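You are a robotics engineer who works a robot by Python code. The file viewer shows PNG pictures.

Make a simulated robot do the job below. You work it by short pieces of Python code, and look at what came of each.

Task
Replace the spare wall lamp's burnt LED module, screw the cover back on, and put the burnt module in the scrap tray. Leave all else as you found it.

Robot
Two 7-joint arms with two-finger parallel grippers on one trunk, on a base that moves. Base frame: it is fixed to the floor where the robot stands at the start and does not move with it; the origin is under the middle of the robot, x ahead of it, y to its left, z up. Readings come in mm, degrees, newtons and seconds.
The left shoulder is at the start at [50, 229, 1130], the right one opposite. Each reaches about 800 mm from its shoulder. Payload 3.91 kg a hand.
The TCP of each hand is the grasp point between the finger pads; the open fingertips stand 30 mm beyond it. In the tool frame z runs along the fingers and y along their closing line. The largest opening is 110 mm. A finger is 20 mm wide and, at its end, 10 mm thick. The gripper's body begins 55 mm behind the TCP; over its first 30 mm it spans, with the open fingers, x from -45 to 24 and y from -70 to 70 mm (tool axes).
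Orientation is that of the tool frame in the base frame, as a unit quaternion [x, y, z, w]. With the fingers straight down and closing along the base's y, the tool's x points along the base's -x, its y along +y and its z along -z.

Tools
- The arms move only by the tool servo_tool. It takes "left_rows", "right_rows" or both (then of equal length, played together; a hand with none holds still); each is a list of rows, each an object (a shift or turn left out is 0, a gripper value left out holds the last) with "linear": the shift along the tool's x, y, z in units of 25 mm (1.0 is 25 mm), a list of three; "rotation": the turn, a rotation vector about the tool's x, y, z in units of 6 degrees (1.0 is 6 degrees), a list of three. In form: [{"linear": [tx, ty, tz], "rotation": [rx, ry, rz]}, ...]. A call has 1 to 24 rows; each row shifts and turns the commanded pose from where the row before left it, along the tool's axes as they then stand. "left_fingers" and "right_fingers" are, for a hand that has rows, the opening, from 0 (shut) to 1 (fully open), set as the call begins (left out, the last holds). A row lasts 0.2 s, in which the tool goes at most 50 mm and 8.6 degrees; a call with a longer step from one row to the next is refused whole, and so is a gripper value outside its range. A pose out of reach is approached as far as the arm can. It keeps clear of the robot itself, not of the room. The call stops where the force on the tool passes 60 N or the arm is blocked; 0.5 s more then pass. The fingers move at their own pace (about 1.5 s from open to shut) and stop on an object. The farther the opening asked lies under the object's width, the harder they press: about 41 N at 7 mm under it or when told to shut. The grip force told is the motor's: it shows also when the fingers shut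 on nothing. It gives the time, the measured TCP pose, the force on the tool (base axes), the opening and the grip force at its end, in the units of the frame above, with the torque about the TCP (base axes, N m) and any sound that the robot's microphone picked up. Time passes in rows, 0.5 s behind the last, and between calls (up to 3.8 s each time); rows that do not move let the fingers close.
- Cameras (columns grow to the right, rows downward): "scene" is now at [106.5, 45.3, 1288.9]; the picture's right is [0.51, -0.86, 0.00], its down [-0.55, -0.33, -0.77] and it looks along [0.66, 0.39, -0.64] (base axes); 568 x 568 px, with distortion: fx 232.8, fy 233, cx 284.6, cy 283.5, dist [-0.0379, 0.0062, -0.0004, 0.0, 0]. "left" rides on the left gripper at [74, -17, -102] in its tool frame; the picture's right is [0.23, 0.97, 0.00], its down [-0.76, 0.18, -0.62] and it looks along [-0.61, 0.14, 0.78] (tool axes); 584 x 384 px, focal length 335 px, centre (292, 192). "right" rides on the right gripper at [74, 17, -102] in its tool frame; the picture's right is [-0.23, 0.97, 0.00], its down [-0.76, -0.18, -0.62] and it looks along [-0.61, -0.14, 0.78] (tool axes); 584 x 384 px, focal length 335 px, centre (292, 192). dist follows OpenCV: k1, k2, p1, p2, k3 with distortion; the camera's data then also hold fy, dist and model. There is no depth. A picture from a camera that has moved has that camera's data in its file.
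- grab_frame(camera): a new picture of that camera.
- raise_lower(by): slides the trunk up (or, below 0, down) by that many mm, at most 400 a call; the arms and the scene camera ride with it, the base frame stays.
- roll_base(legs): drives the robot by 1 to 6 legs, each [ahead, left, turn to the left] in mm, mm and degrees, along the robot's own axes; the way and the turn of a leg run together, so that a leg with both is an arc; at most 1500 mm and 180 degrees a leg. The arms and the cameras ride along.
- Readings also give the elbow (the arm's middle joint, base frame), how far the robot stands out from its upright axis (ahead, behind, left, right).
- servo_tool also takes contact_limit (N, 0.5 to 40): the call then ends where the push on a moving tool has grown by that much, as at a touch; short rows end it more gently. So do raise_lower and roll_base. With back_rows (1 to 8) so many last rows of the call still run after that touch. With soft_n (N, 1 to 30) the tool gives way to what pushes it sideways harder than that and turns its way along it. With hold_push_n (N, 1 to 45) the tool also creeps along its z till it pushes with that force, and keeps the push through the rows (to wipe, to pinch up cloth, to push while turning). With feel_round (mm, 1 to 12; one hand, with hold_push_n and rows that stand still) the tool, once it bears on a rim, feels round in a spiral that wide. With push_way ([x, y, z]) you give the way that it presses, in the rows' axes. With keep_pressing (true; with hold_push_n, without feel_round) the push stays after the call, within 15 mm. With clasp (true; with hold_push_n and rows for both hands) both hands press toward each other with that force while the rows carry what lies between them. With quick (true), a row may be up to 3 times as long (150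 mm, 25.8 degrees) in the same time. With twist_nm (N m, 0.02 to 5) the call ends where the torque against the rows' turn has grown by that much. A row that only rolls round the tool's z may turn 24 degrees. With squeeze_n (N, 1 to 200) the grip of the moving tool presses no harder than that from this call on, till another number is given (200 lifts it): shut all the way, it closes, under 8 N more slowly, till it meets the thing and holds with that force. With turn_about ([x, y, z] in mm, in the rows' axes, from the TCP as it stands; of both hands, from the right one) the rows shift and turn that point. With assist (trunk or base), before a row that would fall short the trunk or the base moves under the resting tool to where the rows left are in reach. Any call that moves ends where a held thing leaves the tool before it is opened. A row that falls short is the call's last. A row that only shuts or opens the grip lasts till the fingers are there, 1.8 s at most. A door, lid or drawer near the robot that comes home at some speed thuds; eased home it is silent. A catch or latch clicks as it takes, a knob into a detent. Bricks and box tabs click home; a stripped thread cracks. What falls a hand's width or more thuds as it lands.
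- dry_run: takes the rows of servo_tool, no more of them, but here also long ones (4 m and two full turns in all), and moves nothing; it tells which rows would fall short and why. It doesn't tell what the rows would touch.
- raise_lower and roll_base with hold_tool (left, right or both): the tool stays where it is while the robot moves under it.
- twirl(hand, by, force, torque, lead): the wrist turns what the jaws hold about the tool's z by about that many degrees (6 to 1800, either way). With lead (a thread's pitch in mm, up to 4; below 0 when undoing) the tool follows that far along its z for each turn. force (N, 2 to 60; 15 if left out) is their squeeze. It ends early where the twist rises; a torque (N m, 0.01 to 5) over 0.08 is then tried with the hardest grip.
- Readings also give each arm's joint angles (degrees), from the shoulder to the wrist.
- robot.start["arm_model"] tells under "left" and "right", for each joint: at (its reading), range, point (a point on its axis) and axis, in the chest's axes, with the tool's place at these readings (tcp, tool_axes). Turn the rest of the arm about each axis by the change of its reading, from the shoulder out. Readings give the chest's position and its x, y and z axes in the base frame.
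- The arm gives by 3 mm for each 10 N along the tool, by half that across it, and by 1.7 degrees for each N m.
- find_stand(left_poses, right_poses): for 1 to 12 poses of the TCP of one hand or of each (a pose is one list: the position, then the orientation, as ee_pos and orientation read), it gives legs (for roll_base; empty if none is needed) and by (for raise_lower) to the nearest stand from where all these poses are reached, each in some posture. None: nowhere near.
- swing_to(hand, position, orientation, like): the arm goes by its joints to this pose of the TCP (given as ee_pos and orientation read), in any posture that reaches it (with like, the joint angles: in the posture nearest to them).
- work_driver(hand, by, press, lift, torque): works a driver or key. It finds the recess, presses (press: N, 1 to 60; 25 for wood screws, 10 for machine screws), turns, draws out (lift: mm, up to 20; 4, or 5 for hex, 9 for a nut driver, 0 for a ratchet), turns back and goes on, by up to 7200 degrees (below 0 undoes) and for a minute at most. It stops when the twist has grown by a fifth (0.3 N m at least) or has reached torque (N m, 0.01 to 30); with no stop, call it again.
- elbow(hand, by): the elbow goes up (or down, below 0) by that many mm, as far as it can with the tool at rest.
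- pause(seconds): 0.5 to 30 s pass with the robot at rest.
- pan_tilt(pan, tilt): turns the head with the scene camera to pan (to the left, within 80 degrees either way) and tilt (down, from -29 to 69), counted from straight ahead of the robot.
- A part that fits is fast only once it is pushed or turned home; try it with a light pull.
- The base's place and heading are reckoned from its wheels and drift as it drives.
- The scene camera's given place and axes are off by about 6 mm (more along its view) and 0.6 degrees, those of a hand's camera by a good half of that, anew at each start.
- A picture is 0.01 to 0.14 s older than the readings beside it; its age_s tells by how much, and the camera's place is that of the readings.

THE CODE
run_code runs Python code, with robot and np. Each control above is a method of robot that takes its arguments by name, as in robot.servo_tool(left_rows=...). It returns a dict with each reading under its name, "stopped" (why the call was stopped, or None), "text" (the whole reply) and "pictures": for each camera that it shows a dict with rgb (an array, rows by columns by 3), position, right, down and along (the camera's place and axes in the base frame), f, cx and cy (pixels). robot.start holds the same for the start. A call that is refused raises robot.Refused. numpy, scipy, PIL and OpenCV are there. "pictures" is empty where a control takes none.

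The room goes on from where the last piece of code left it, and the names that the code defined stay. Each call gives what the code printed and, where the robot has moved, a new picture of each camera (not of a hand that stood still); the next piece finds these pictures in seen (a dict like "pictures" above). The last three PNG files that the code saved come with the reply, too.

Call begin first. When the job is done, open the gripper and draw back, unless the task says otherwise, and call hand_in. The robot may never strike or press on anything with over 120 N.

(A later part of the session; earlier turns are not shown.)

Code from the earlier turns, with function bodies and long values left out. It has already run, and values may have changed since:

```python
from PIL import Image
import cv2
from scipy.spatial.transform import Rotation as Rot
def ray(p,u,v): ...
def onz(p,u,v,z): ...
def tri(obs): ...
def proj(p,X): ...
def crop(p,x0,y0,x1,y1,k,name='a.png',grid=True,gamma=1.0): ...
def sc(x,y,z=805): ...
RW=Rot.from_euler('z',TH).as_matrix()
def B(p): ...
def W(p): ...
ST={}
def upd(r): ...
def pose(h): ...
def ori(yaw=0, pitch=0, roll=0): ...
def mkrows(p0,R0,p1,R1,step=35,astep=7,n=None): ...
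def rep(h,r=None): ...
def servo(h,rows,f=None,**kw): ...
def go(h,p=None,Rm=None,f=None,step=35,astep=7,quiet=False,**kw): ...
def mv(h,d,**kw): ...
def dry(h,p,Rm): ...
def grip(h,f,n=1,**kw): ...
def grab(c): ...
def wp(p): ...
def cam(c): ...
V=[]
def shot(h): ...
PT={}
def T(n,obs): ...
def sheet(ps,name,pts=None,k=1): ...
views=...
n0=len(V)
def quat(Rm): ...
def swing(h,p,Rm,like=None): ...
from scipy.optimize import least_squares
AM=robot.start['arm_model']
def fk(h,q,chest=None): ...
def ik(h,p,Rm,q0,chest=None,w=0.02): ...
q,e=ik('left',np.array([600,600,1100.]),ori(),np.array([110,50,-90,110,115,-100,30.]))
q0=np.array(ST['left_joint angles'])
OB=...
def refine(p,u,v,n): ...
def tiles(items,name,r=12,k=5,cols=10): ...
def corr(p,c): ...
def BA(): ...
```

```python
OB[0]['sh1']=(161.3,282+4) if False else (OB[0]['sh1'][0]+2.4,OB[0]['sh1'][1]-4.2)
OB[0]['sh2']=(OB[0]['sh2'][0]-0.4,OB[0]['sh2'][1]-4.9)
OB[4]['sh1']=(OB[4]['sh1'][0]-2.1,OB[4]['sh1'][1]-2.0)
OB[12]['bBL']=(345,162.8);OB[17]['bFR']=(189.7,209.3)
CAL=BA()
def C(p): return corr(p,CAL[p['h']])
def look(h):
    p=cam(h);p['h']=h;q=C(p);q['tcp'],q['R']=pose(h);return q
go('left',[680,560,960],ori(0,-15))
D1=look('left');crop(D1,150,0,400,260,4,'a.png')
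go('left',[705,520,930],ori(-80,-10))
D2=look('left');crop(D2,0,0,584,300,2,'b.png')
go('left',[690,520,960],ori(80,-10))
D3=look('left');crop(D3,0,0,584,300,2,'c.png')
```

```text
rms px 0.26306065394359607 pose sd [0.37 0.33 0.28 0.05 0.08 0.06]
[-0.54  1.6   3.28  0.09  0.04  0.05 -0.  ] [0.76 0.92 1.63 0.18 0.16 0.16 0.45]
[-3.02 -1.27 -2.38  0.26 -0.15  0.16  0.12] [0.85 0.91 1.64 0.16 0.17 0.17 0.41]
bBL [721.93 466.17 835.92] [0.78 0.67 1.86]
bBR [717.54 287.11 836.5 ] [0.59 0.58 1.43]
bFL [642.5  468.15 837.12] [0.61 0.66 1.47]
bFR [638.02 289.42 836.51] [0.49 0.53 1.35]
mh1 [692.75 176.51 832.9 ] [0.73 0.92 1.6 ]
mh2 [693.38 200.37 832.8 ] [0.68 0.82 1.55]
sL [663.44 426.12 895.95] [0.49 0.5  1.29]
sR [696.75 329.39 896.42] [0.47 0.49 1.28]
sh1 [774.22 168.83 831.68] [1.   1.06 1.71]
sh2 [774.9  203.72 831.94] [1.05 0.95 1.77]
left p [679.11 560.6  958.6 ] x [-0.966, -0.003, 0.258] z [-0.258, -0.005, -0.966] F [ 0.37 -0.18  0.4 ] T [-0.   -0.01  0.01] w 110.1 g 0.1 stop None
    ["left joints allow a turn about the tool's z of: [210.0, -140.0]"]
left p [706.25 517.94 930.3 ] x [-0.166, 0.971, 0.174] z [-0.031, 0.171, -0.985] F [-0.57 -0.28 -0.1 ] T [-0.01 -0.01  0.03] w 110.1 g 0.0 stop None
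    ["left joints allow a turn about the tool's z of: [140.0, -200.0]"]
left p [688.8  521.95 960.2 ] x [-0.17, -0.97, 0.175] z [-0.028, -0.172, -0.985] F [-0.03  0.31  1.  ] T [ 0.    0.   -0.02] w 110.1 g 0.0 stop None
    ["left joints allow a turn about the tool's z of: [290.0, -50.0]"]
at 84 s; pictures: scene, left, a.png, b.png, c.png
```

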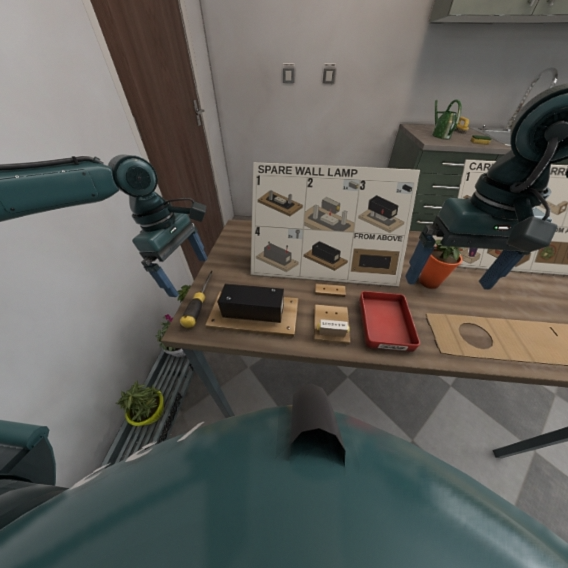

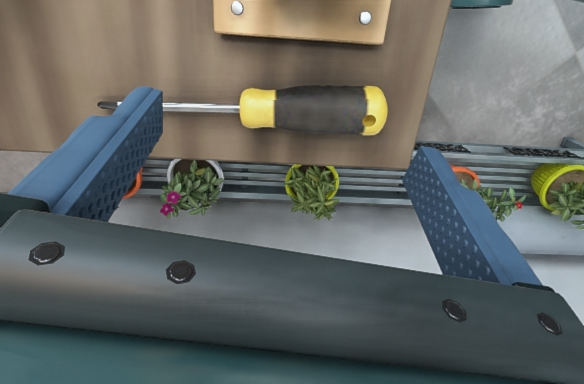

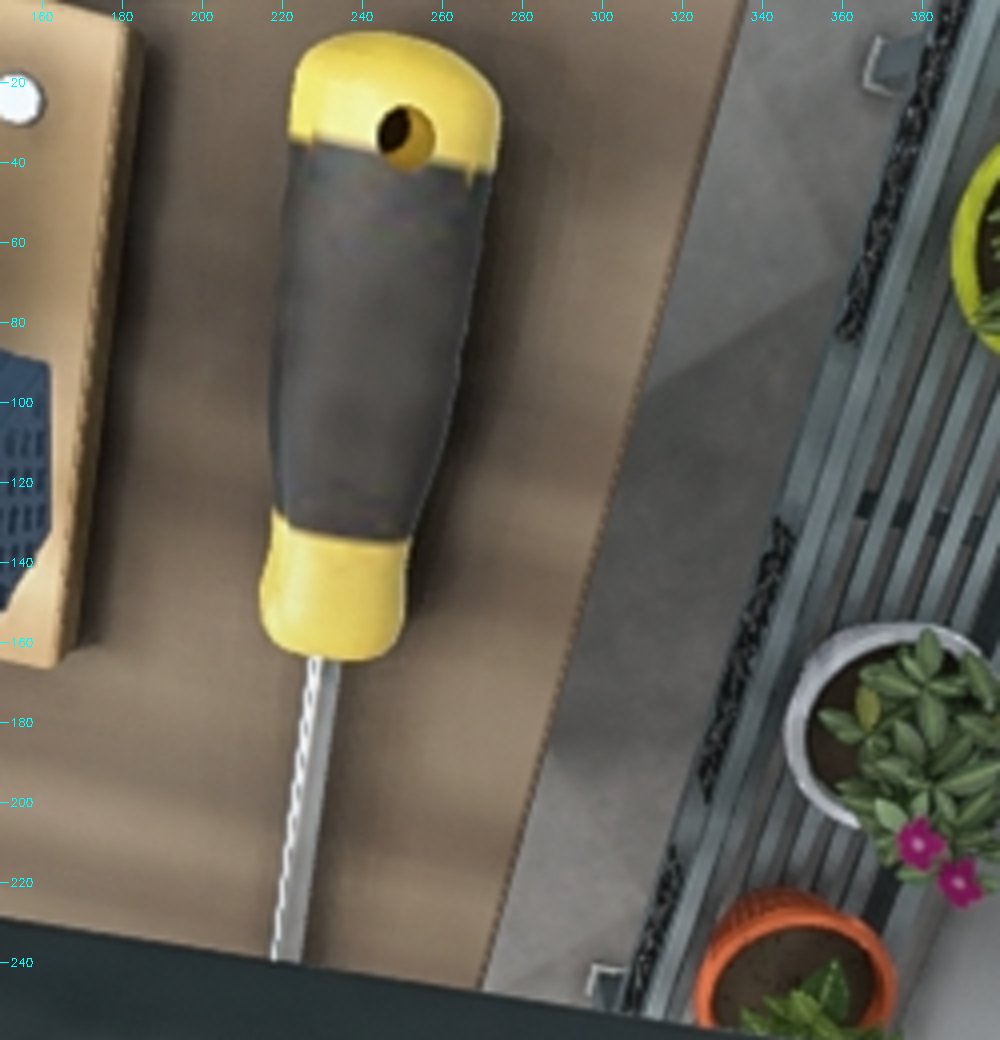

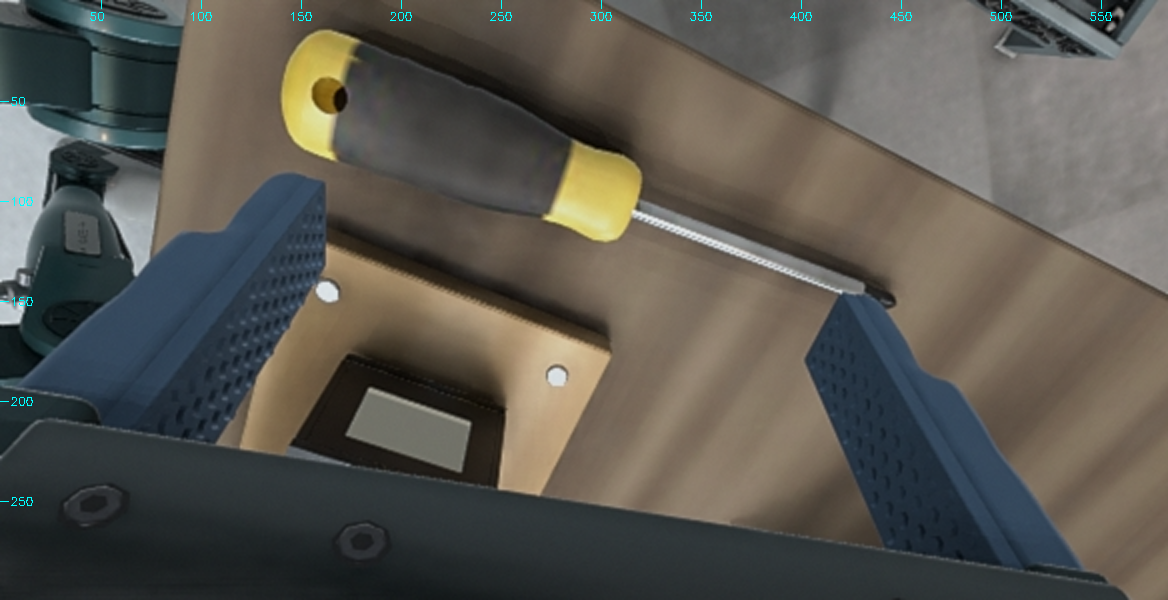

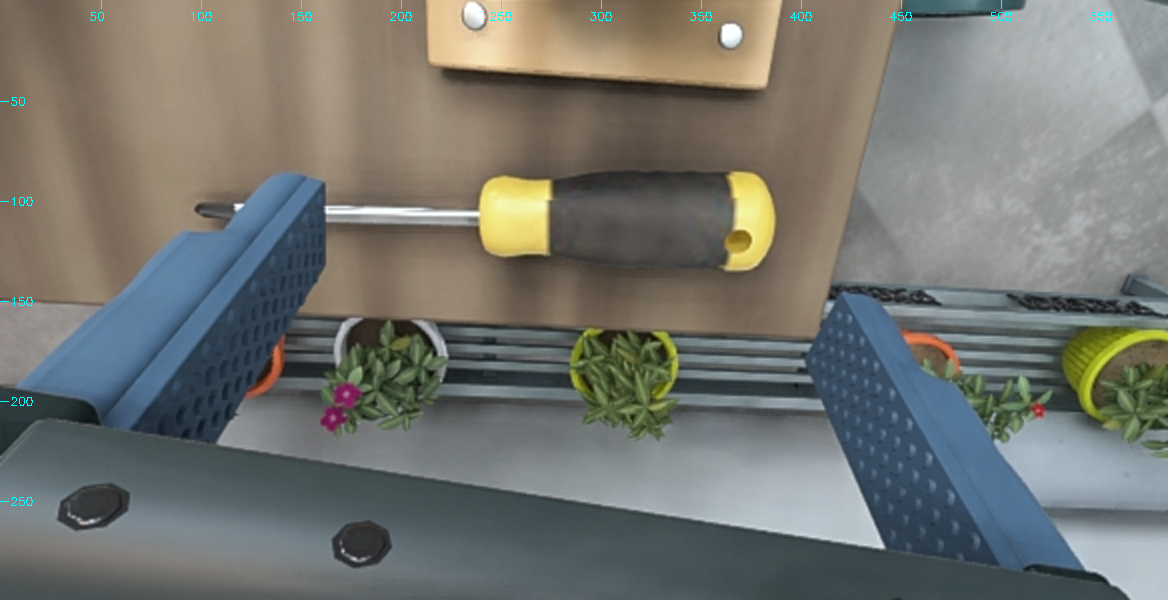

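```python
T('dtip',[(D2,447,150),(D3,97,104),(C(V[10]),284.5,247)])
T('dneck',[(D2,317,103.5),(D3,240,107.5),(D1,230.5,163)])
T('dend',[(D2,142,40),(D3,387,111),(D1,249,9)])
T('dhole',[(D2,164.5,47),(D3,369,119.5),(D1,251,33.5)])
T('tc',[(C(V[2]),310,61),(D3,410,168)])
T('bcorner',[(D2,304.5,174),(D3,214,32),(D1,163,166)])
for z in (832,):
    print('w', onz(D3,320,85,z),onz(D3,320,133,z),onz(D3,372,86,z),onz(D3,368,134,z),onz(D3,255,88,z),onz(D3,255,127,z))
    print('w', onz(D1,222,30,z),onz(D1,274,34,z),onz(D1,217,100,z),onz(D1,263,104,z))
print('edge',onz(D3,447,10,817),onz(D2,93,5,817),onz(D2,76,120,817),onz(C(V[1]),0,113,817),onz(C(V[1]),500,3,817))
a=C(V[7]);print('cover',[onz(a,*x,893) for x in[(319,54),(309,154),(577,76),(553,177)]])
a=C(V[17]);print('cover',[onz(a,*x,893) for x in[(223,20),(315,45)]])
```

```text
dtip [824.05 533.16 824.22] [0.2, 0.7, 0.4]
dneck [722.52 529.41 835.12] [0.8, 1.4, 1.0]
dend [620.29 525.66 842.08] [1.0, 1.7, 1.5]
dhole [634.07 529.36 851.19] [0.4, 1.1, 0.8]
tc [585.04 576.83 823.33] [1.4, 1.4]
bcorner [736.63 481.55 832.41] [1.1, 0.5, 0.9]
w [665.94 511.44 832.  ] [662.68 546.05 832.  ] [629.34 510.41 832.  ] [626.44 545.34 832.  ] [710.97 515.55 832.  ] [710.93 543.46 832.  ]
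w [636.83 510.   832.  ] [631.55 542.99 832.  ] [681.1  512.95 832.  ] [676.88 544.55 832.  ]
edge [582.29 461.05 817.  ] [583.47 529.28 817.  ] [581.82 456.07 817.  ] [568.57 -75.59 817.  ] [581.09 357.82 817.  ]
cover [array([650.7 , 308.04, 893.  ]), array([707.22, 306.69, 893.  ]), array([654.6 , 448.99, 893.  ]), array([710.31, 447.23, 893.  ])]
cover [array([654.29, 449.39, 893.  ]), array([711.1 , 448.06, 893.  ])]
at 84 s; pictures: none, as the robot has not moved
```

```python
dend=np.array([620.3,525.8,841.5]);dtip=np.array([824,533.2,824.]);dax=(dtip-dend)/np.linalg.norm(dtip-dend)
def frame(z,x):
    z=np.array(z,float);z/=np.linalg.norm(z);x=np.array(x,float);x=x-z*(x@z);x/=np.linalg.norm(x);return np.array([x,np.cross(z,x),z]).T
RGu=frame(dax,[0,0,1]);RGd=frame(dax,[0,0,-1])
go('left',[600,560,1020],ori(0,0));print(ST['left_joint angles'])
rng=np.random.default_rng(0)
for nm,Rg in(('up',RGu),('dn',RGd)):
  for q0 in ([40,60,-60,110,0,60,0],[40,60,-60,110,100,60,0],[40,60,-60,110,-100,-60,0],[40,60,-60,110,-60,-60,120],[40,60,-60,110,-60,-60,-120],[0,30,-30,110,0,-60,0]):
    q,e=ik('left',dend+dax*12,Rg,np.array(q0,float));print(nm,q,round(e,2),fk('left',q)[2][3])
```

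```text
left p [ 601.13  560.61 1019.7 ] x [-1.0, 0.0, -0.004] z [0.004, -0.0, -1.0] F [-0.14  0.75 -0.3 ] T [0.03 0.   0.01] w 110.1 g 0.0 stop None
    ["left joints allow a turn about the tool's z of: [220.0, -120.0]"]
[116.4, 68.7, -104.5, 118.1, 103.0, -94.4, 48.8]
up [  9.4   63.08 -62.73 123.57 -58.72 -63.89 -70.11] 0.03 [302.57 757.66 974.66]
up [  3.83  61.54 -56.1  123.57 120.54  61.25 108.09] 0.02 [290.   753.95 966.07]
up [ 24.2   65.26 -79.97 123.57 -56.81 -69.81 -66.05] 0.02 [331.71 762.59 994.07]
up [-27.29   1.4    5.39 123.58  11.75 -11.51 172.  ] 0.02 [143.41 498.81 842.7 ]
up [ 13.45  63.91 -67.5  123.57 -58.2  -65.65 -68.94] 0.01 [311.04 759.58 980.33]
up [ -0.59  59.94 -50.69 123.58 -60.04 -58.85 -73.51] 0.01 [278.96 749.88 958.48]
dn [ 20.19  64.89 -75.36 123.56 122.64  68.32 -67.08] 0.04 [324.22 761.78 989.13]
dn [ 25.23  65.33 -81.16 123.56 123.31  70.19 -65.79] 0.02 [333.61 762.74 995.32]
dn [  2.49  61.09 -54.47 123.58 -59.62 -60.56 107.6 ] 0.02 [286.78 752.83 963.83]
dn [ 20.14  64.88 -75.29 123.58 -57.33 -68.31 112.88] 0.0 [324.14 761.76 989.06]
dn [ -28.38   17.93    3.97  123.17 -164.     10.54 -172.  ] 32.08 [145.4  586.13 858.61]
dn [-27.52   4.27   3.75 123.59  -1.53 -11.25   7.06] 0.01 [142.7  513.79 843.91]
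at 87 s; pictures: scene, left
```

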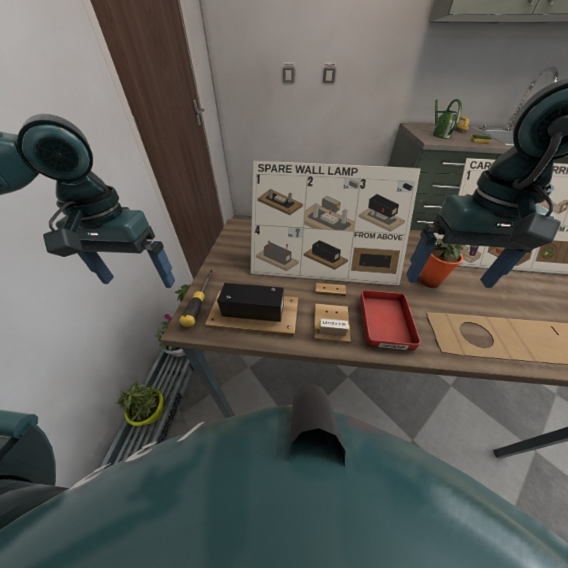

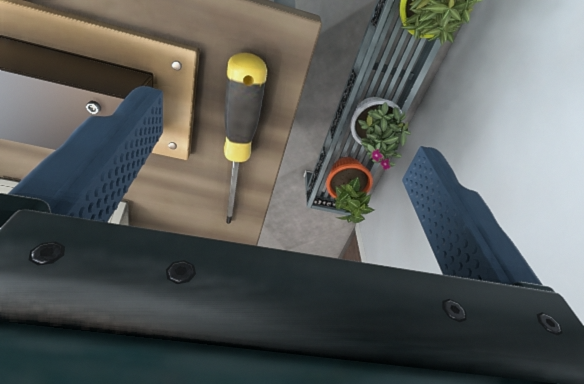

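```python
go('left',[630,550,1000],ori(-90,0),f=0.5,quiet=True)
go('left',[640,550,990],ori(-179,0));print(ST['left_joint angles'])
go('left',[640,540,930],RGu,astep=5);print(ST['left_joint angles'])
```

```text
left p [639.99 549.68 988.9 ] x [1.0, 0.026, -0.002] z [-0.002, 0.002, -1.0] F [0.21 0.98 0.  ] T [ 0.01 -0.    0.02] w 55.4 g 0.0 stop None
    ["left joints allow a turn about the tool's z of: [40.0, -300.0]"]
[105.1, 62.9, -99.1, 110.7, 98.0, -91.8, -131.1]
left p [640.72 541.74 930.9 ] x [0.077, 0.004, 0.997] z [0.997, 0.032, -0.077] F [-0.67 -0.26 -0.1 ] T [-0.01 -0.01 -0.01] w 55.4 g 0.0 stop None
    ["left joints allow a turn about the tool's z of: [110.0, -240.0]"]
[73.2, 74.5, -120.5, 137.1, -42.8, -75.0, -64.2]
at 97 s; pictures: scene, left
```

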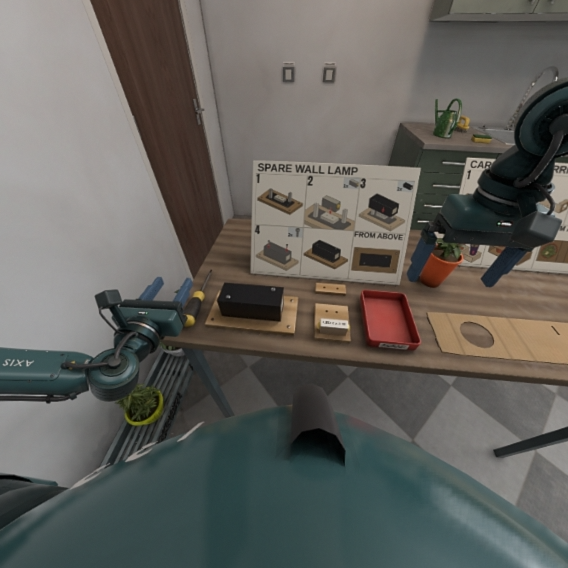

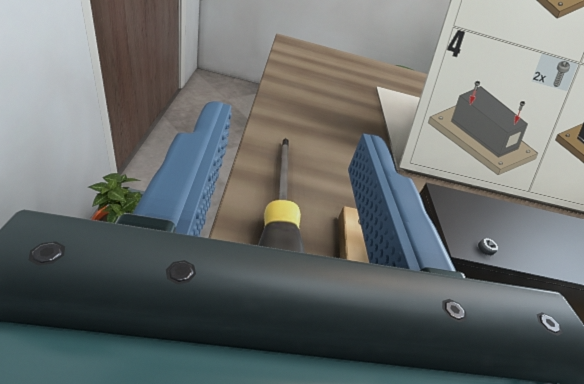

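```python
if not ST['stopped'] and pose('left')[1][:,2]@dax>0.99:
    go('left',[565,524,910],RGu)
    go('left',dend-dax*50,RGu,contact_limit=8);print(ST['left_joint angles'],W(ST['left_elbow']))
    p=look('left');crop(p,100,0,484,300,3,'a.png')
    print(proj(p,dend),proj(p,dtip),proj(p,PT['dhole']))
```

```text
left p [561.2  523.46 911.1 ] x [0.09, 0.005, 0.996] z [0.995, 0.034, -0.09] F [-0.45  0.3   0.4 ] T [-0.02 -0.02  0.  ] w 55.4 g 0.0 stop None
    ["left joints allow a turn about the tool's z of: [110.0, -240.0]"]
left p [571.82 524.32 845.1 ] x [0.09, 0.005, 0.996] z [0.995, 0.045, -0.09] F [-0.01  0.41  0.5 ] T [-0.03 -0.    0.01] w 55.4 g 0.1 stop None
    ["left joints allow a turn about the tool's z of: [120.0, -230.0]"]
[52.4, 65.5, -122.7, 130.8, -59.0, -89.8, -58.9] [ 378.22  764.37 1030.2 ]
[297.16 118.58] [295.47  22.36] [296.17  85.44]
at 101 s; pictures: scene, left, a.png
```

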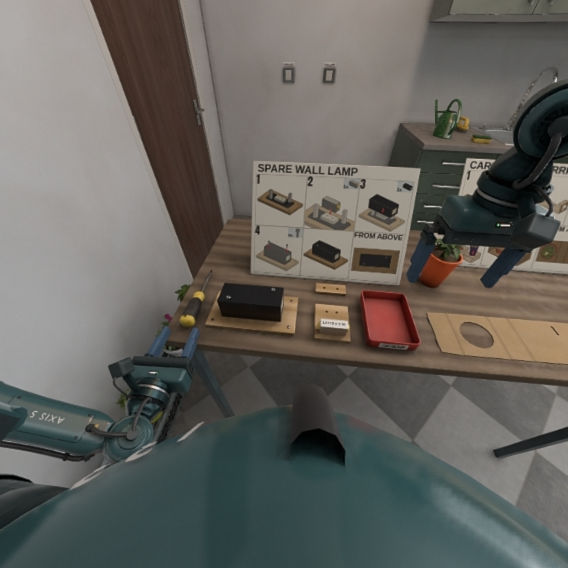

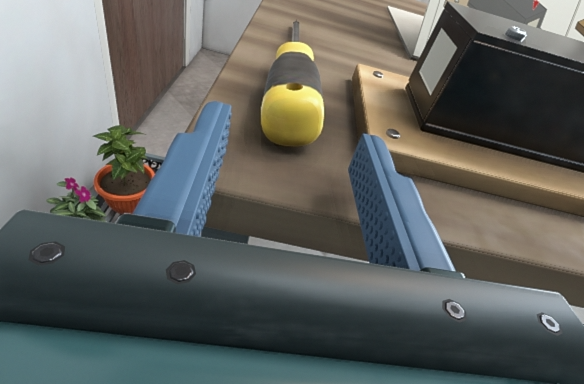

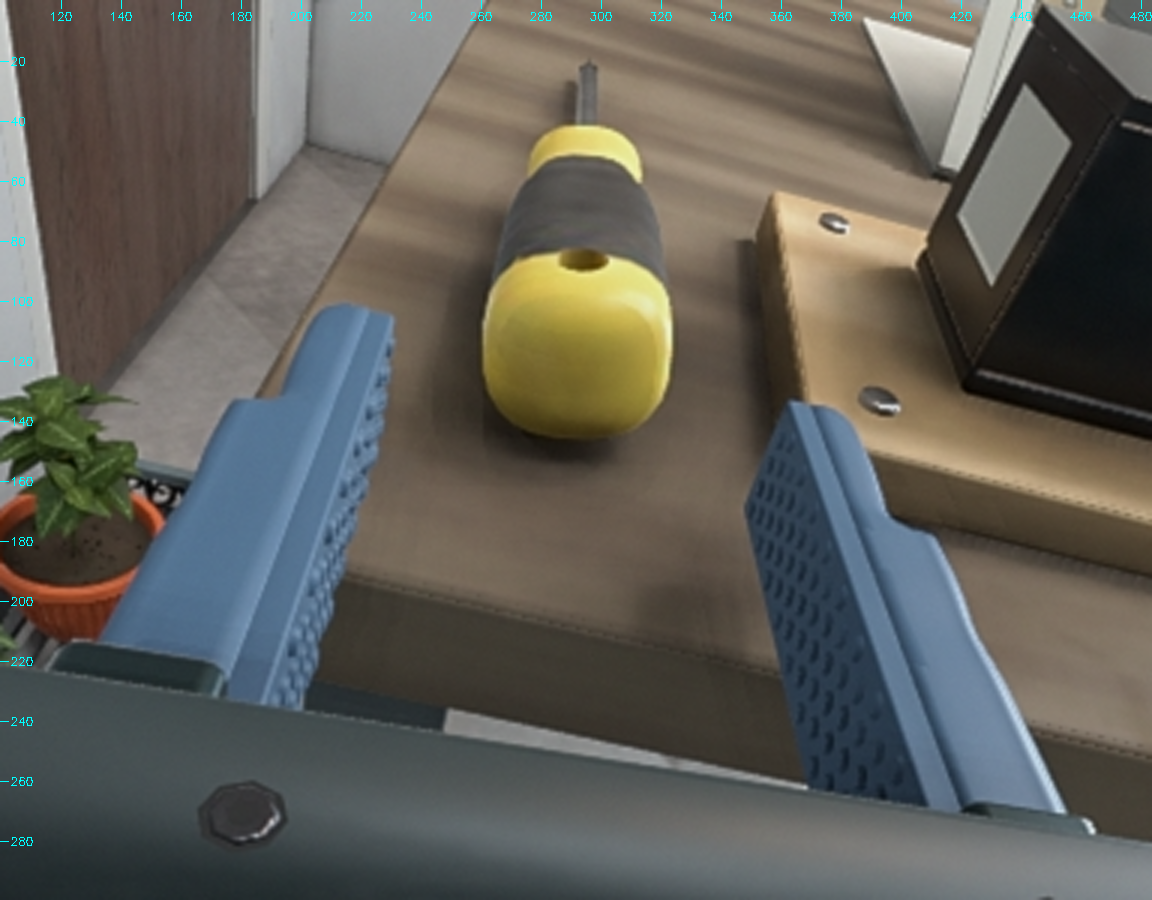

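```python
dend=np.array([620.3,527.2,841.0]);dax=(dtip-dend)/np.linalg.norm(dtip-dend);RGu=frame(dax,[0,0,1])
DRV0=(dend.copy(),RGu.copy())
r=go('left',dend+dax*12,RGu,contact_limit=6)
if not r['stopped']:
    grip('left',0.0,squeeze_n=25)
    p=look('left');crop(p,100,0,484,300,3,'a.png')
```

```text
left p [633.79 529.23 837.8 ] x [0.081, 0.002, 0.997] z [0.996, 0.025, -0.081] F [-0.2   0.04 -0.2 ] T [ 0.03 -0.02 -0.03] w 55.4 g 0.0 stop None
    ["left joints allow a turn about the tool's z of: [120.0, -230.0]"]
left p [633.77 529.13 838.  ] x [0.078, 0.002, 0.997] z [0.997, 0.025, -0.078] F [ 0.47 -0.2   0.1 ] T [-0.01  0.04  0.02] w 33.1 g 23.0 stop None
    ["left joints allow a turn about the tool's z of: [120.0, -230.0]"]
at 105 s; pictures: scene, left, a.png
```

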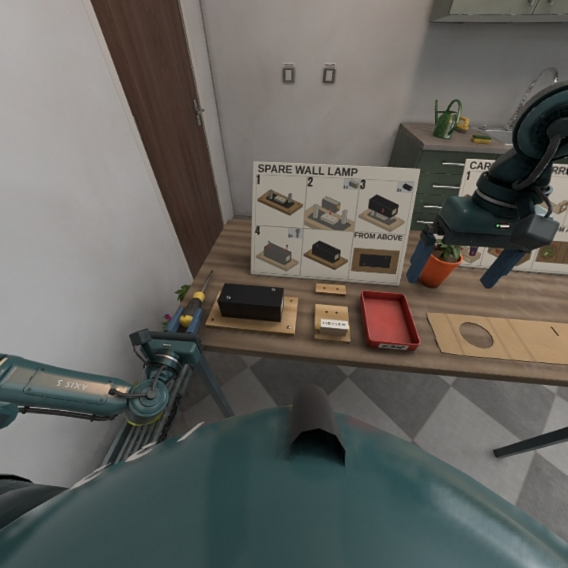

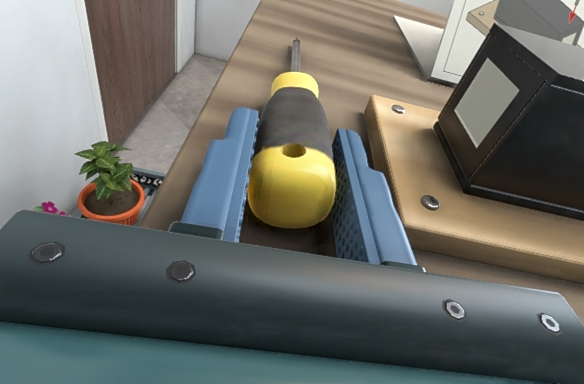

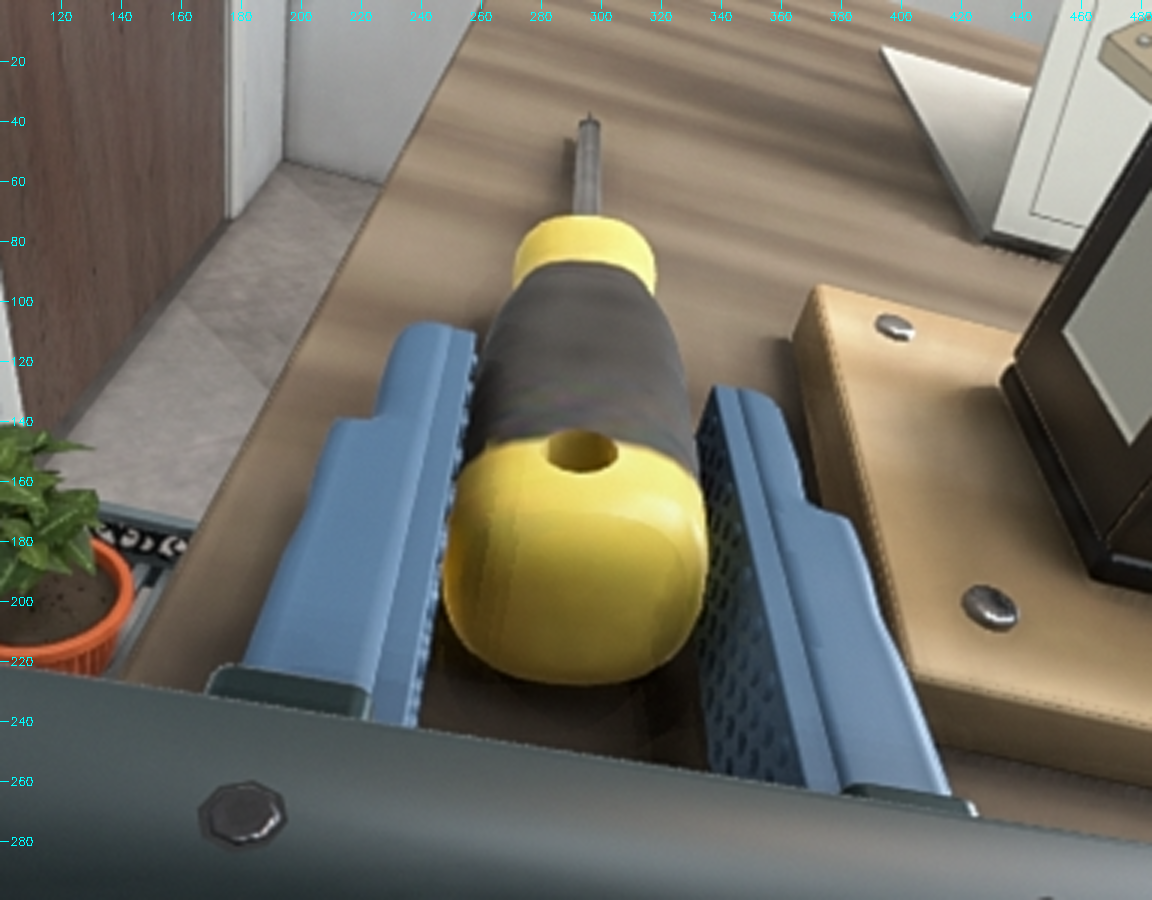

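```python
EST={h:list(pose(h)) for h in('left','right')}
LOG=[]
def est(h): return EST[h][0].copy(),EST[h][1].copy()
def sync(h): EST[h]=list(pose(h))
def go(h,p=None,Rm=None,f=None,step=35,astep=7,quiet=False,g=0.3,extra=0,**kw):
    p0,R0=est(h)
    p=p0 if p is None else np.array(p,float); Rm=R0 if Rm is None else Rm
    rows=mkrows(p0,R0,p,Rm,step,astep)+[{'linear':[0,0,0]}]*extra
    bad=False
    for i in range(0,len(rows),24):
        r=servo(h,rows[i:i+24],f,**kw)
        if r['stopped'] or 'out of reach' in r['text']: bad=True;break
    pm,Rq=pose(h);dp=pm-p;dr=Rot.from_matrix(Rq@Rm.T).as_rotvec()
    LOG.append((h,dp,np.degrees(dr)))
    if bad or np.linalg.norm(dp)>4 or np.degrees(np.linalg.norm(dr))>1.5 or 'hold_push_n' in kw or 'soft_n' in kw: sync(h)
    else: EST[h]=[p+g*dp,Rot.from_rotvec(g*dr).as_matrix()@Rm]
    r['bad']=bad
    if not quiet or bad: rep(h,r);print('    innov',dp,np.degrees(dr))
    return r
def mv(h,d,**kw): return go(h,est(h)[0]+np.array(d,float),**kw)
def rep(h,r=None):
    p,Rm=pose(h)
    print(h,'p',p,'x',Rm[:,0].round(3).tolist(),'z',Rm[:,2].round(3).tolist(),'F',W(ST[h+'_force']),'T',W(ST[h+'_torque']),'w',ST[h+'_width'],'g',ST[h+'_gripper_force'],'stop',ST.get('stopped'))
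    if r is not None:
        ex=[l for l in r['text'].split('\n') if not l.startswith(('time','left_','right_','trunk travel','robot x','stands out','chest','head pan')) and 'joints allow' not in l]
        if ex: print('   ',ex)
G1=est('left')
mv('left',[-36,-1,0.7],step=8)
grip('left',0.42)
p=look('left');crop(p,100,0,484,300,2,'a.png')
mv('left',dax*28+[0,0,0.5],step=8,contact_limit=6)
p=look('left');crop(p,100,0,484,300,2,'b.png')
```

```text
left p [598.3  527.45 841.  ] x [0.081, 0.002, 0.997] z [0.996, 0.025, -0.081] F [ 0.12  0.08 -0.4 ] T [-0.02  0.06 -0.03] w 33.0 g 23.6 stop None
    innov [ 0.53 -0.68  2.3 ] [ 0.02  0.16 -0.  ]
left p [598.47 527.31 841.1 ] x [0.081, 0.004, 0.997] z [0.996, 0.024, -0.081] F [ 1.18  0.25 -0.5 ] T [-0.03 -0.   -0.01] w 46.7 g 0.0 stop None
left p [624.56 527.25 836.5 ] x [0.081, 0.002, 0.997] z [0.996, 0.025, -0.081] F [ 0.37 -0.18 -0.2 ] T [-0.01  0.02  0.  ] w 46.7 g 0.0 stop None
    innov [-1.26 -1.5  -1.06] [ 0.01  0.11 -0.  ]
at 109 s; pictures: scene, left, a.png, b.png
```

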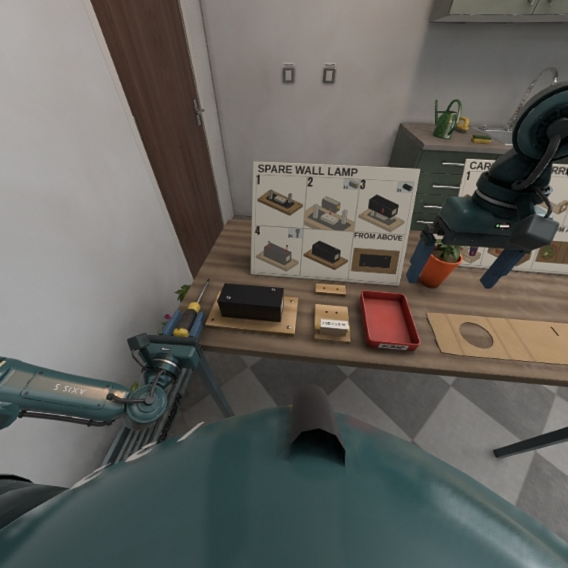

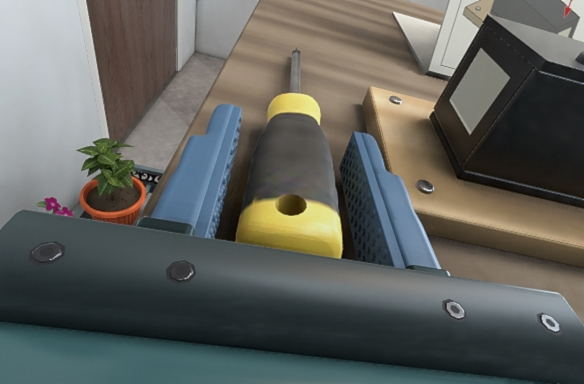

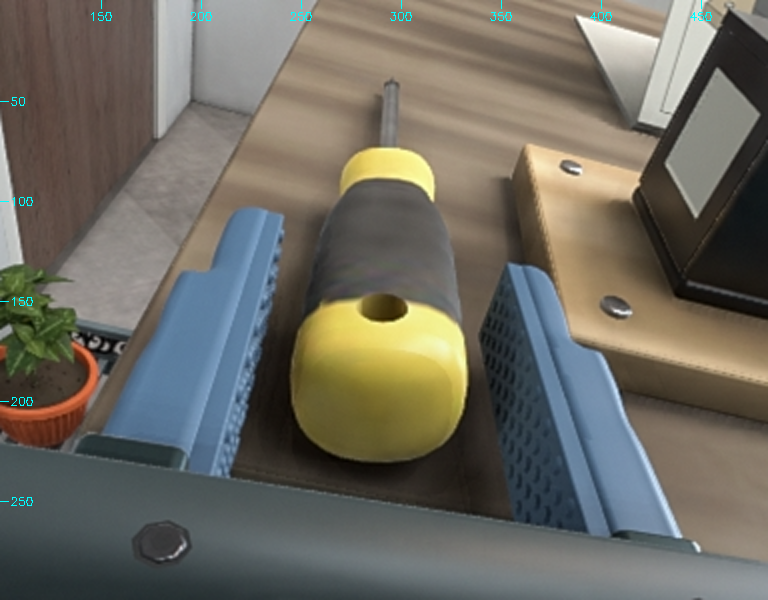

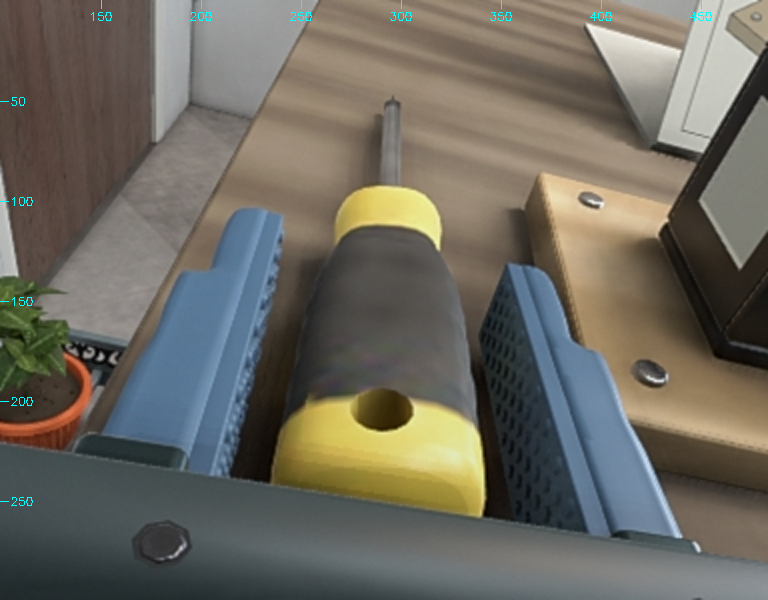

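```python
# fixed (calibrated) camera pose in tool frame, averaged over views
TC={}
for h in('left','right'):
    ps=[C(v) for v in V if v['h']==h]
    pos=np.mean([v['R'].T@(v['position']-v['tcp']) for v in ps],0)
    A=Rot.from_matrix([v['R'].T@np.array([v['right'],v['down'],v['along']]).T for v in ps]).mean().as_matrix()
    TC[h]=dict(position=pos,right=A[:,0],down=A[:,1],along=A[:,2],f=ps[0]['f'],cx=292.,cy=192.)
    print(h,TC[h])
for z in(-26,30,62,164): print(z,proj(TC['left'],[0,0,z]))
def tool_onz(h,u,v,z): return onz(TC[h],u,v,z)
print(tool_onz('left',295.5,47.5,164))
# finger corners
for y in(-23.35,23.35):
    for x in(10,-10): print(x,y,proj(TC['left'],[x,y,30]))
```

```text
left {'position': array([  70.28,  -16.76, -100.37]), 'right': array([ 0.23,  0.97, -0.  ]), 'down': array([-0.76,  0.18, -0.62]), 'along': array([-0.61,  0.14,  0.78]), 'f': np.float64(335.3951447167234), 'cx': 292.0, 'cy': 192.0}
right {'position': array([  77.79,   15.02, -102.32]), 'right': array([-0.23,  0.97,  0.  ]), 'down': array([-0.76, -0.18, -0.62]), 'along': array([-0.6 , -0.14,  0.79]), 'f': np.float64(335.79459582220204), 'cx': 292.0, 'cy': 192.0}
-26 [292.85 225.64]
30 [292.37 136.18]
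62 [292.21 105.54]
164 [291.91  48.54]
[  1.33   2.46 164.  ]
10 -23.35 [242.51 103.75]
-10 -23.35 [236.36 145.06]
10 23.35 [350.51 126.97]
-10 23.35 [336.26 164.73]
at 109 s; pictures: none, as the robot has not moved
```

```python
grip('left',0.0,squeeze_n=200)
G2=est('left')
p=look('left');crop(p,250,20,340,120,6,'a.png')
mv('left',[0,0,25],step=6)
mv('left',[0,0,100],step=25)
p=look('left');crop(p,250,20,340,120,6,'b.png')
```

```text
left p [624.61 527.04 836.6 ] x [0.081, 0.004, 0.997] z [0.996, 0.024, -0.081] F [-0.12 -0.08  0.9 ] T [-0.02  0.02 -0.01] w 32.8 g 40.8 stop None
left p [626.4  525.83 864.6 ] x [0.084, 0.002, 0.996] z [0.996, 0.025, -0.084] F [-0.41 -0.01 -0.5 ] T [-0.01  0.02  0.02] w 32.8 g 41.2 stop None
    innov [ 0.96 -2.47  2.36] [ 0.02  0.24 -0.  ]
left p [626.81 528.19 964.4 ] x [0.081, 0.001, 0.997] z [0.996, 0.024, -0.081] F [-0.42 -0.52 -0.5 ] T [0.   0.   0.01] w 32.8 g 40.6 stop None
    innov [1.08 0.64 1.45] [ 0.08 -0.   -0.08]
at 112 s; pictures: scene, left, a.png, b.png
```

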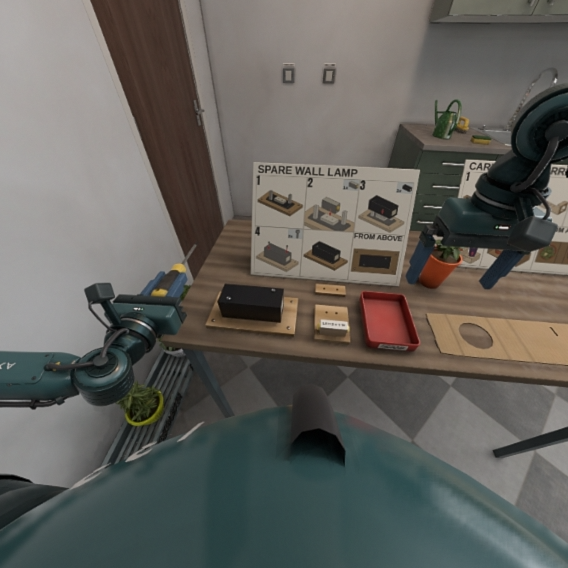

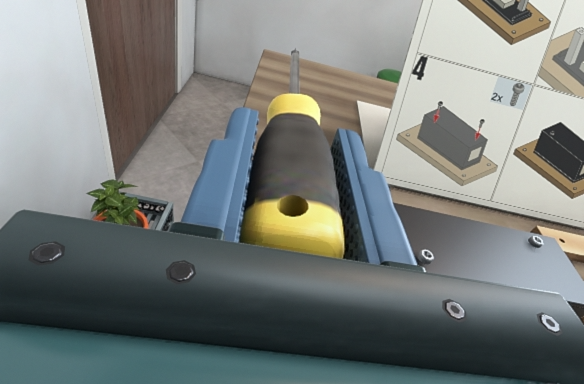

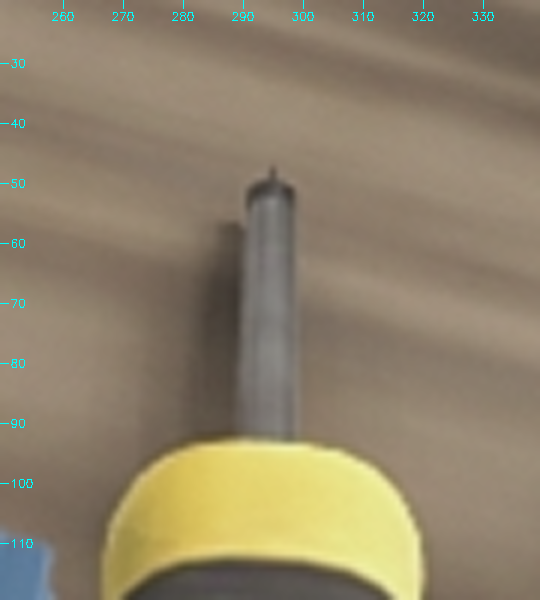

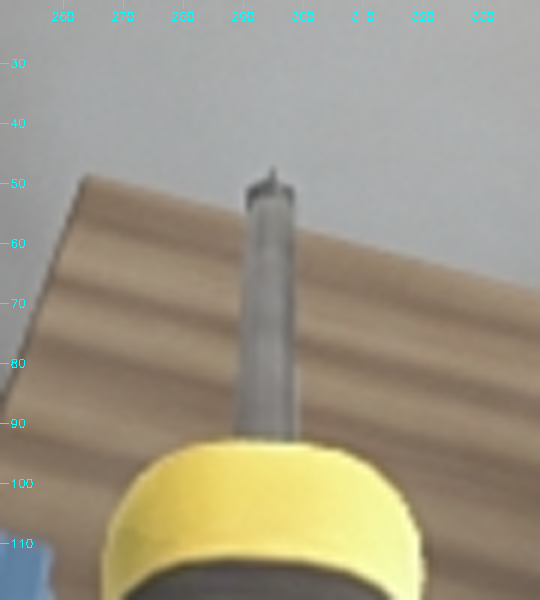

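```python
r=upd(robot.raise_lower(by=110));sync('left');sync('right');rep('left',r);rep('right')
go('left',[640,540,1100],ori(-179,0),astep=5);print(ST['left_joint angles'])
go('left',[650,520,1100],ori(-90,0));print(ST['left_joint angles'])
go('left',[660,426,1095],ori(-20,0));print(ST['left_joint angles'],W(ST['left_elbow']))
```

```text
left p [ 625.34  526.16 1072.5 ] x [0.078, 0.001, 0.997] z [0.997, 0.026, -0.078] F [ 0.76 -0.27 -0.2 ] T [-0.03  0.03  0.  ] w 32.8 g 40.7 stop None
right p [ 619.6    29.48 1162.4 ] x [-1.0, 0.006, -0.004] z [0.004, 0.002, -1.0] F [-0.18 -0.37  0.  ] T [-0.05  0.01  0.  ] w 110.1 g 0.1 stop None
left p [ 627.7   527.59 1072.1 ] x [0.09, 0.003, 0.996] z [0.996, 0.024, -0.09] F [-0.08  0.12 -0.3 ] T [0.03 0.04 0.01] w 32.8 g 41.2 stop None
    ['left hand out of reach, approached as far as the arm can: row 1 (row 1: joint 4 at its end (1 is at the shoulder); short by 2.0 mm and 4.0 degrees)']
    innov [-12.3  -12.41 -27.9 ] [  1.72 -84.84   0.32]
[70.0, 76.5, -112.8, 143.8, -38.1, -75.7, -71.2]
left p [ 628.38  528.36 1073.3 ] x [0.108, 0.013, 0.994] z [0.994, 0.035, -0.108] F [ 0.01 -0.41 -0.9 ] T [0.01 0.04 0.03] w 32.8 g 40.9 stop None
    ['left hand out of reach, approached as far as the arm can: row 1 (row 1: joint 4 at its end (1 is at the shoulder); short by 2.0 mm and 6.0 degrees)']
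    innov [-21.62   8.36 -26.7 ] [ 65.2  -63.56 -70.15]
[70.4, 76.4, -112.3, 143.8, -36.0, -75.6, -71.3]
left p [ 630.94  523.2  1072.6 ] x [0.111, 0.101, 0.989] z [0.986, 0.114, -0.122] F [ 0.19  0.88 -0.4 ] T [-0.    0.04 -0.02] w 32.8 g 41.0 stop None
    ['left hand out of reach, approached as far as the arm can: row 2 (row 2: joint 4 at its end (1 is at the shoulder); short by 5.0 mm and 7.0 degrees)']
    innov [-29.06  97.2  -22.4 ] [ 104.54  -16.97 -115.19]
[69.5, 71.3, -110.1, 143.8, -31.4, -84.2, -69.1] [ 375.02  776.94 1192.4 ]
at 116 s; pictures: scene, right, left
```

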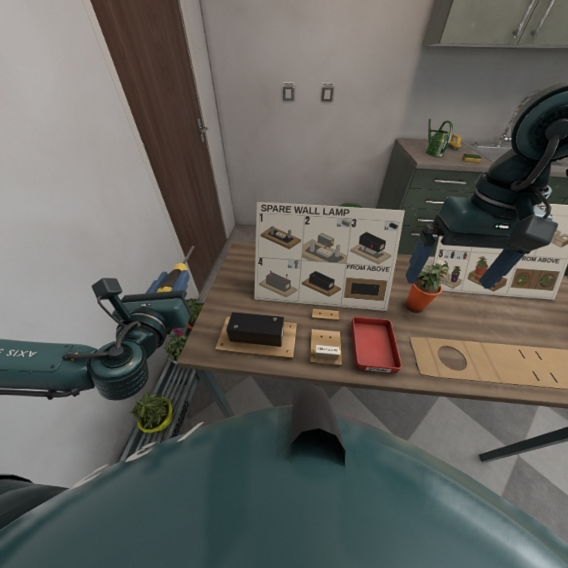

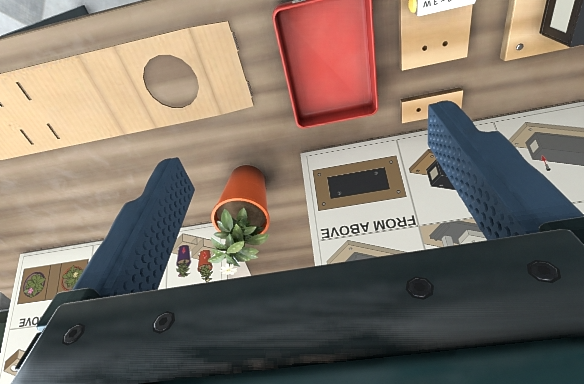

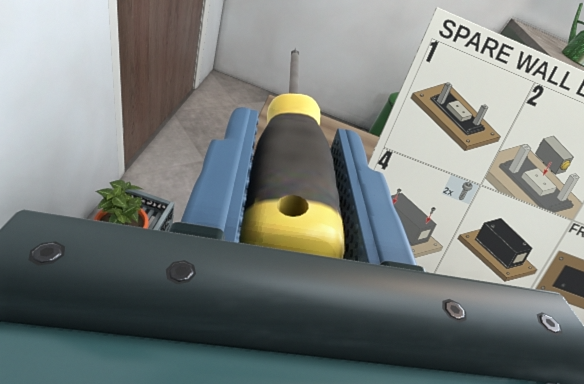

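```python
class Halt(Exception): pass
def G(h,*a,**k):
    r=go(h,*a,**k)
    if r['bad']: raise Halt('move fell short or stopped')
    return r
G('left',[700,570,1070],RGu,quiet=True)
G('left',[690,560,1100],ori(-179,0),astep=5);print(ST['left_joint angles'])
G('left',[660,500,1100],ori(-90,0));print(ST['left_joint angles'])
G('left',[663,426,1095],ori(-20,0));print(ST['left_joint angles'],W(ST['left_elbow']))
```

```text
left p [ 690.63  559.42 1101.9 ] x [1.0, 0.014, -0.004] z [-0.004, -0.002, -1.0] F [ 0.16  1.19 -0.7 ] T [-0.03 -0.   -0.01] w 32.8 g 41.0 stop None
    innov [ 0.63 -0.58  1.9 ] [-0.09  0.24 -0.2 ]
[103.8, 57.0, -99.2, 97.9, 97.9, -91.4, -138.7]
left p [ 660.69  500.03 1099.6 ] x [0.002, 1.0, 0.004] z [0.002, 0.004, -1.0] F [-0.57 -0.28 -0.5 ] T [ 0.04  0.03 -0.05] w 32.8 g 41.3 stop None
    innov [ 0.69  0.03 -0.4 ] [ 0.23 -0.11 -0.12]
[107.9, 53.1, -103.0, 107.1, 100.3, -88.3, -37.4]
left p [ 663.17  426.   1095.8 ] x [-0.941, 0.338, -0.002] z [0.001, -0.004, -1.0] F [ 0.19  0.88 -0.9 ] T [-0.04 -0.    0.  ] w 32.8 g 40.9 stop None
    innov [0.17 0.   0.8 ] [-0.25 -0.05  0.25]
[109.0, 41.3, -106.1, 105.4, 103.0, -83.1, 41.6] [ 504.31  678.95 1316.3 ]
at 126 s; pictures: scene, left
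```

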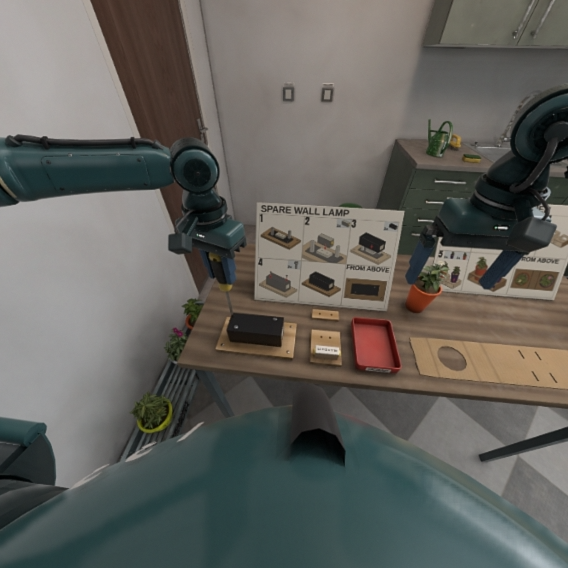

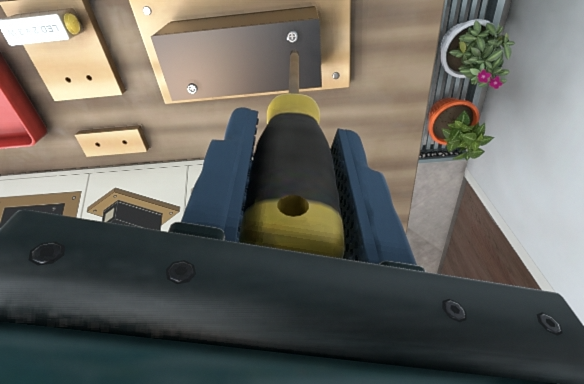

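```python
G('right',[660,150,1050],ori(60,10),quiet=True)
G('right',[680,290,990],ori(90,40),quiet=True)
G('right',[680,335,950],ori(90,40));print(ST['right_joint angles'])
G('left',[663.4,426.1,1075],ori(0,0))
def both():
    l=look('left');r=look('right');return l,r
l,r_=both()
q=proj(r_,PT['sL']);print(q,proj(l,PT['sL']))
crop(r_,q[0]-40,q[1]-60,q[0]+40,q[1]+25,9,'a.png');crop(l,260,20,330,90,9,'b.png')
```

```text
right p [ 657.71  166.71 1041.5 ] x [-0.45, -0.867, -0.215] z [0.087, 0.197, -0.976] F [-0.27 -0.76 -1.2 ] T [ 0.05 -0.03 -0.03] w 110.1 g 0.1 stop None
    ['right hand out of reach, approached as far as the arm can: row 1 (row 1: joint 7 at its end (1 is at the shoulder); short by 7.0 mm and 2.0 degrees)']
    innov [ -22.29 -123.29   51.5 ] [-26.87   7.26 -26.55]
Traceback (most recent call last):
  File "code28", line 3, in <module>
    G('right',[680,290,990],ori(90,40),quiet=True)
    ~^^^^^^^^^^^^^^^^^^^^^^^^^^^^^^^^^^^^^^^^^^^^^
  File "code27", line 5, in G
    if r['bad']: raise Halt('move fell short or stopped')
                 ^^^^^^^^^^^^^^^^^^^^^^^^^^^^^^^^^^^^^^^^
Halt: move fell short or stopped
at 129 s; pictures: scene, right
```

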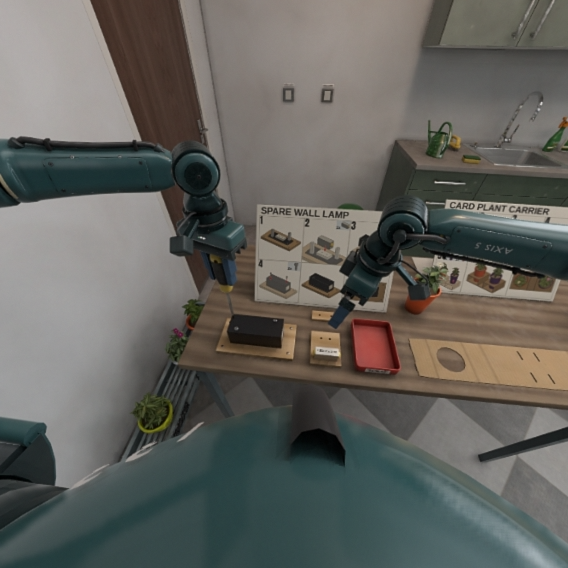

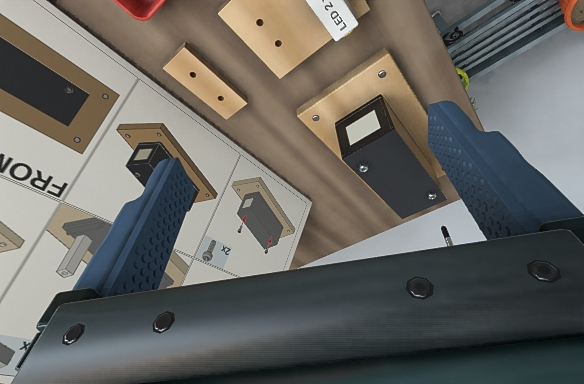

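```python
G('right',[620,30,1100],ori(30,0));print(ST['right_joint angles'])
q0=np.array(ST['right_joint angles']);q1=q0.copy();q1[4]+=180;q1[5]*=-1;q1[6]+=180
q,e=ik('right',np.array([620,30,1100.]),ori(60,0),q1);print(q,e)
for t in np.linspace(0,1,7):
    P,Q,pts=fk('right',q0+(q-q0)*t);print(P,Q[:,2],pts[3])
```

```text
right p [ 621.98   26.3  1101.5 ] x [-0.865, -0.502, 0.0] z [-0.003, 0.004, -1.0] F [-0.43 -0.11 -0.1 ] T [-0.03  0.01  0.  ] w 110.1 g 0.1 stop None
    innov [ 1.98 -3.7   1.5 ] [0.21 0.15 0.15]
[100.6, 57.4, -92.4, 115.5, -81.8, 93.2, -152.0]
[ 99.83  57.15 -91.54 116.34  97.77 -93.64  -0.7 ] 0.004954499007551455
[ 623.21   26.95 1100.86] [-0.    0.01 -1.  ] [ 448.76 -217.97 1270.22]
[ 602.3   154.01 1151.35] [-0.11  0.67 -0.73] [ 449.   -217.83 1269.9 ]
[ 636.65  212.75 1252.1 ] [ 0.07  0.98 -0.2 ] [ 449.24 -217.7  1269.57]
[ 720.92  189.59 1302.14] [0.52 0.85 0.06] [ 449.48 -217.57 1269.25]
[ 779.7   125.71 1250.87] [ 0.83  0.51 -0.21] [ 449.72 -217.43 1268.93]
[ 742.48   69.08 1149.89] [ 0.64  0.21 -0.74] [ 449.96 -217.3  1268.6 ]
[ 620.   30. 1100.] [ 0. -0. -1.] [ 450.2  -217.17 1268.28]
at 131 s; pictures: scene, right
```

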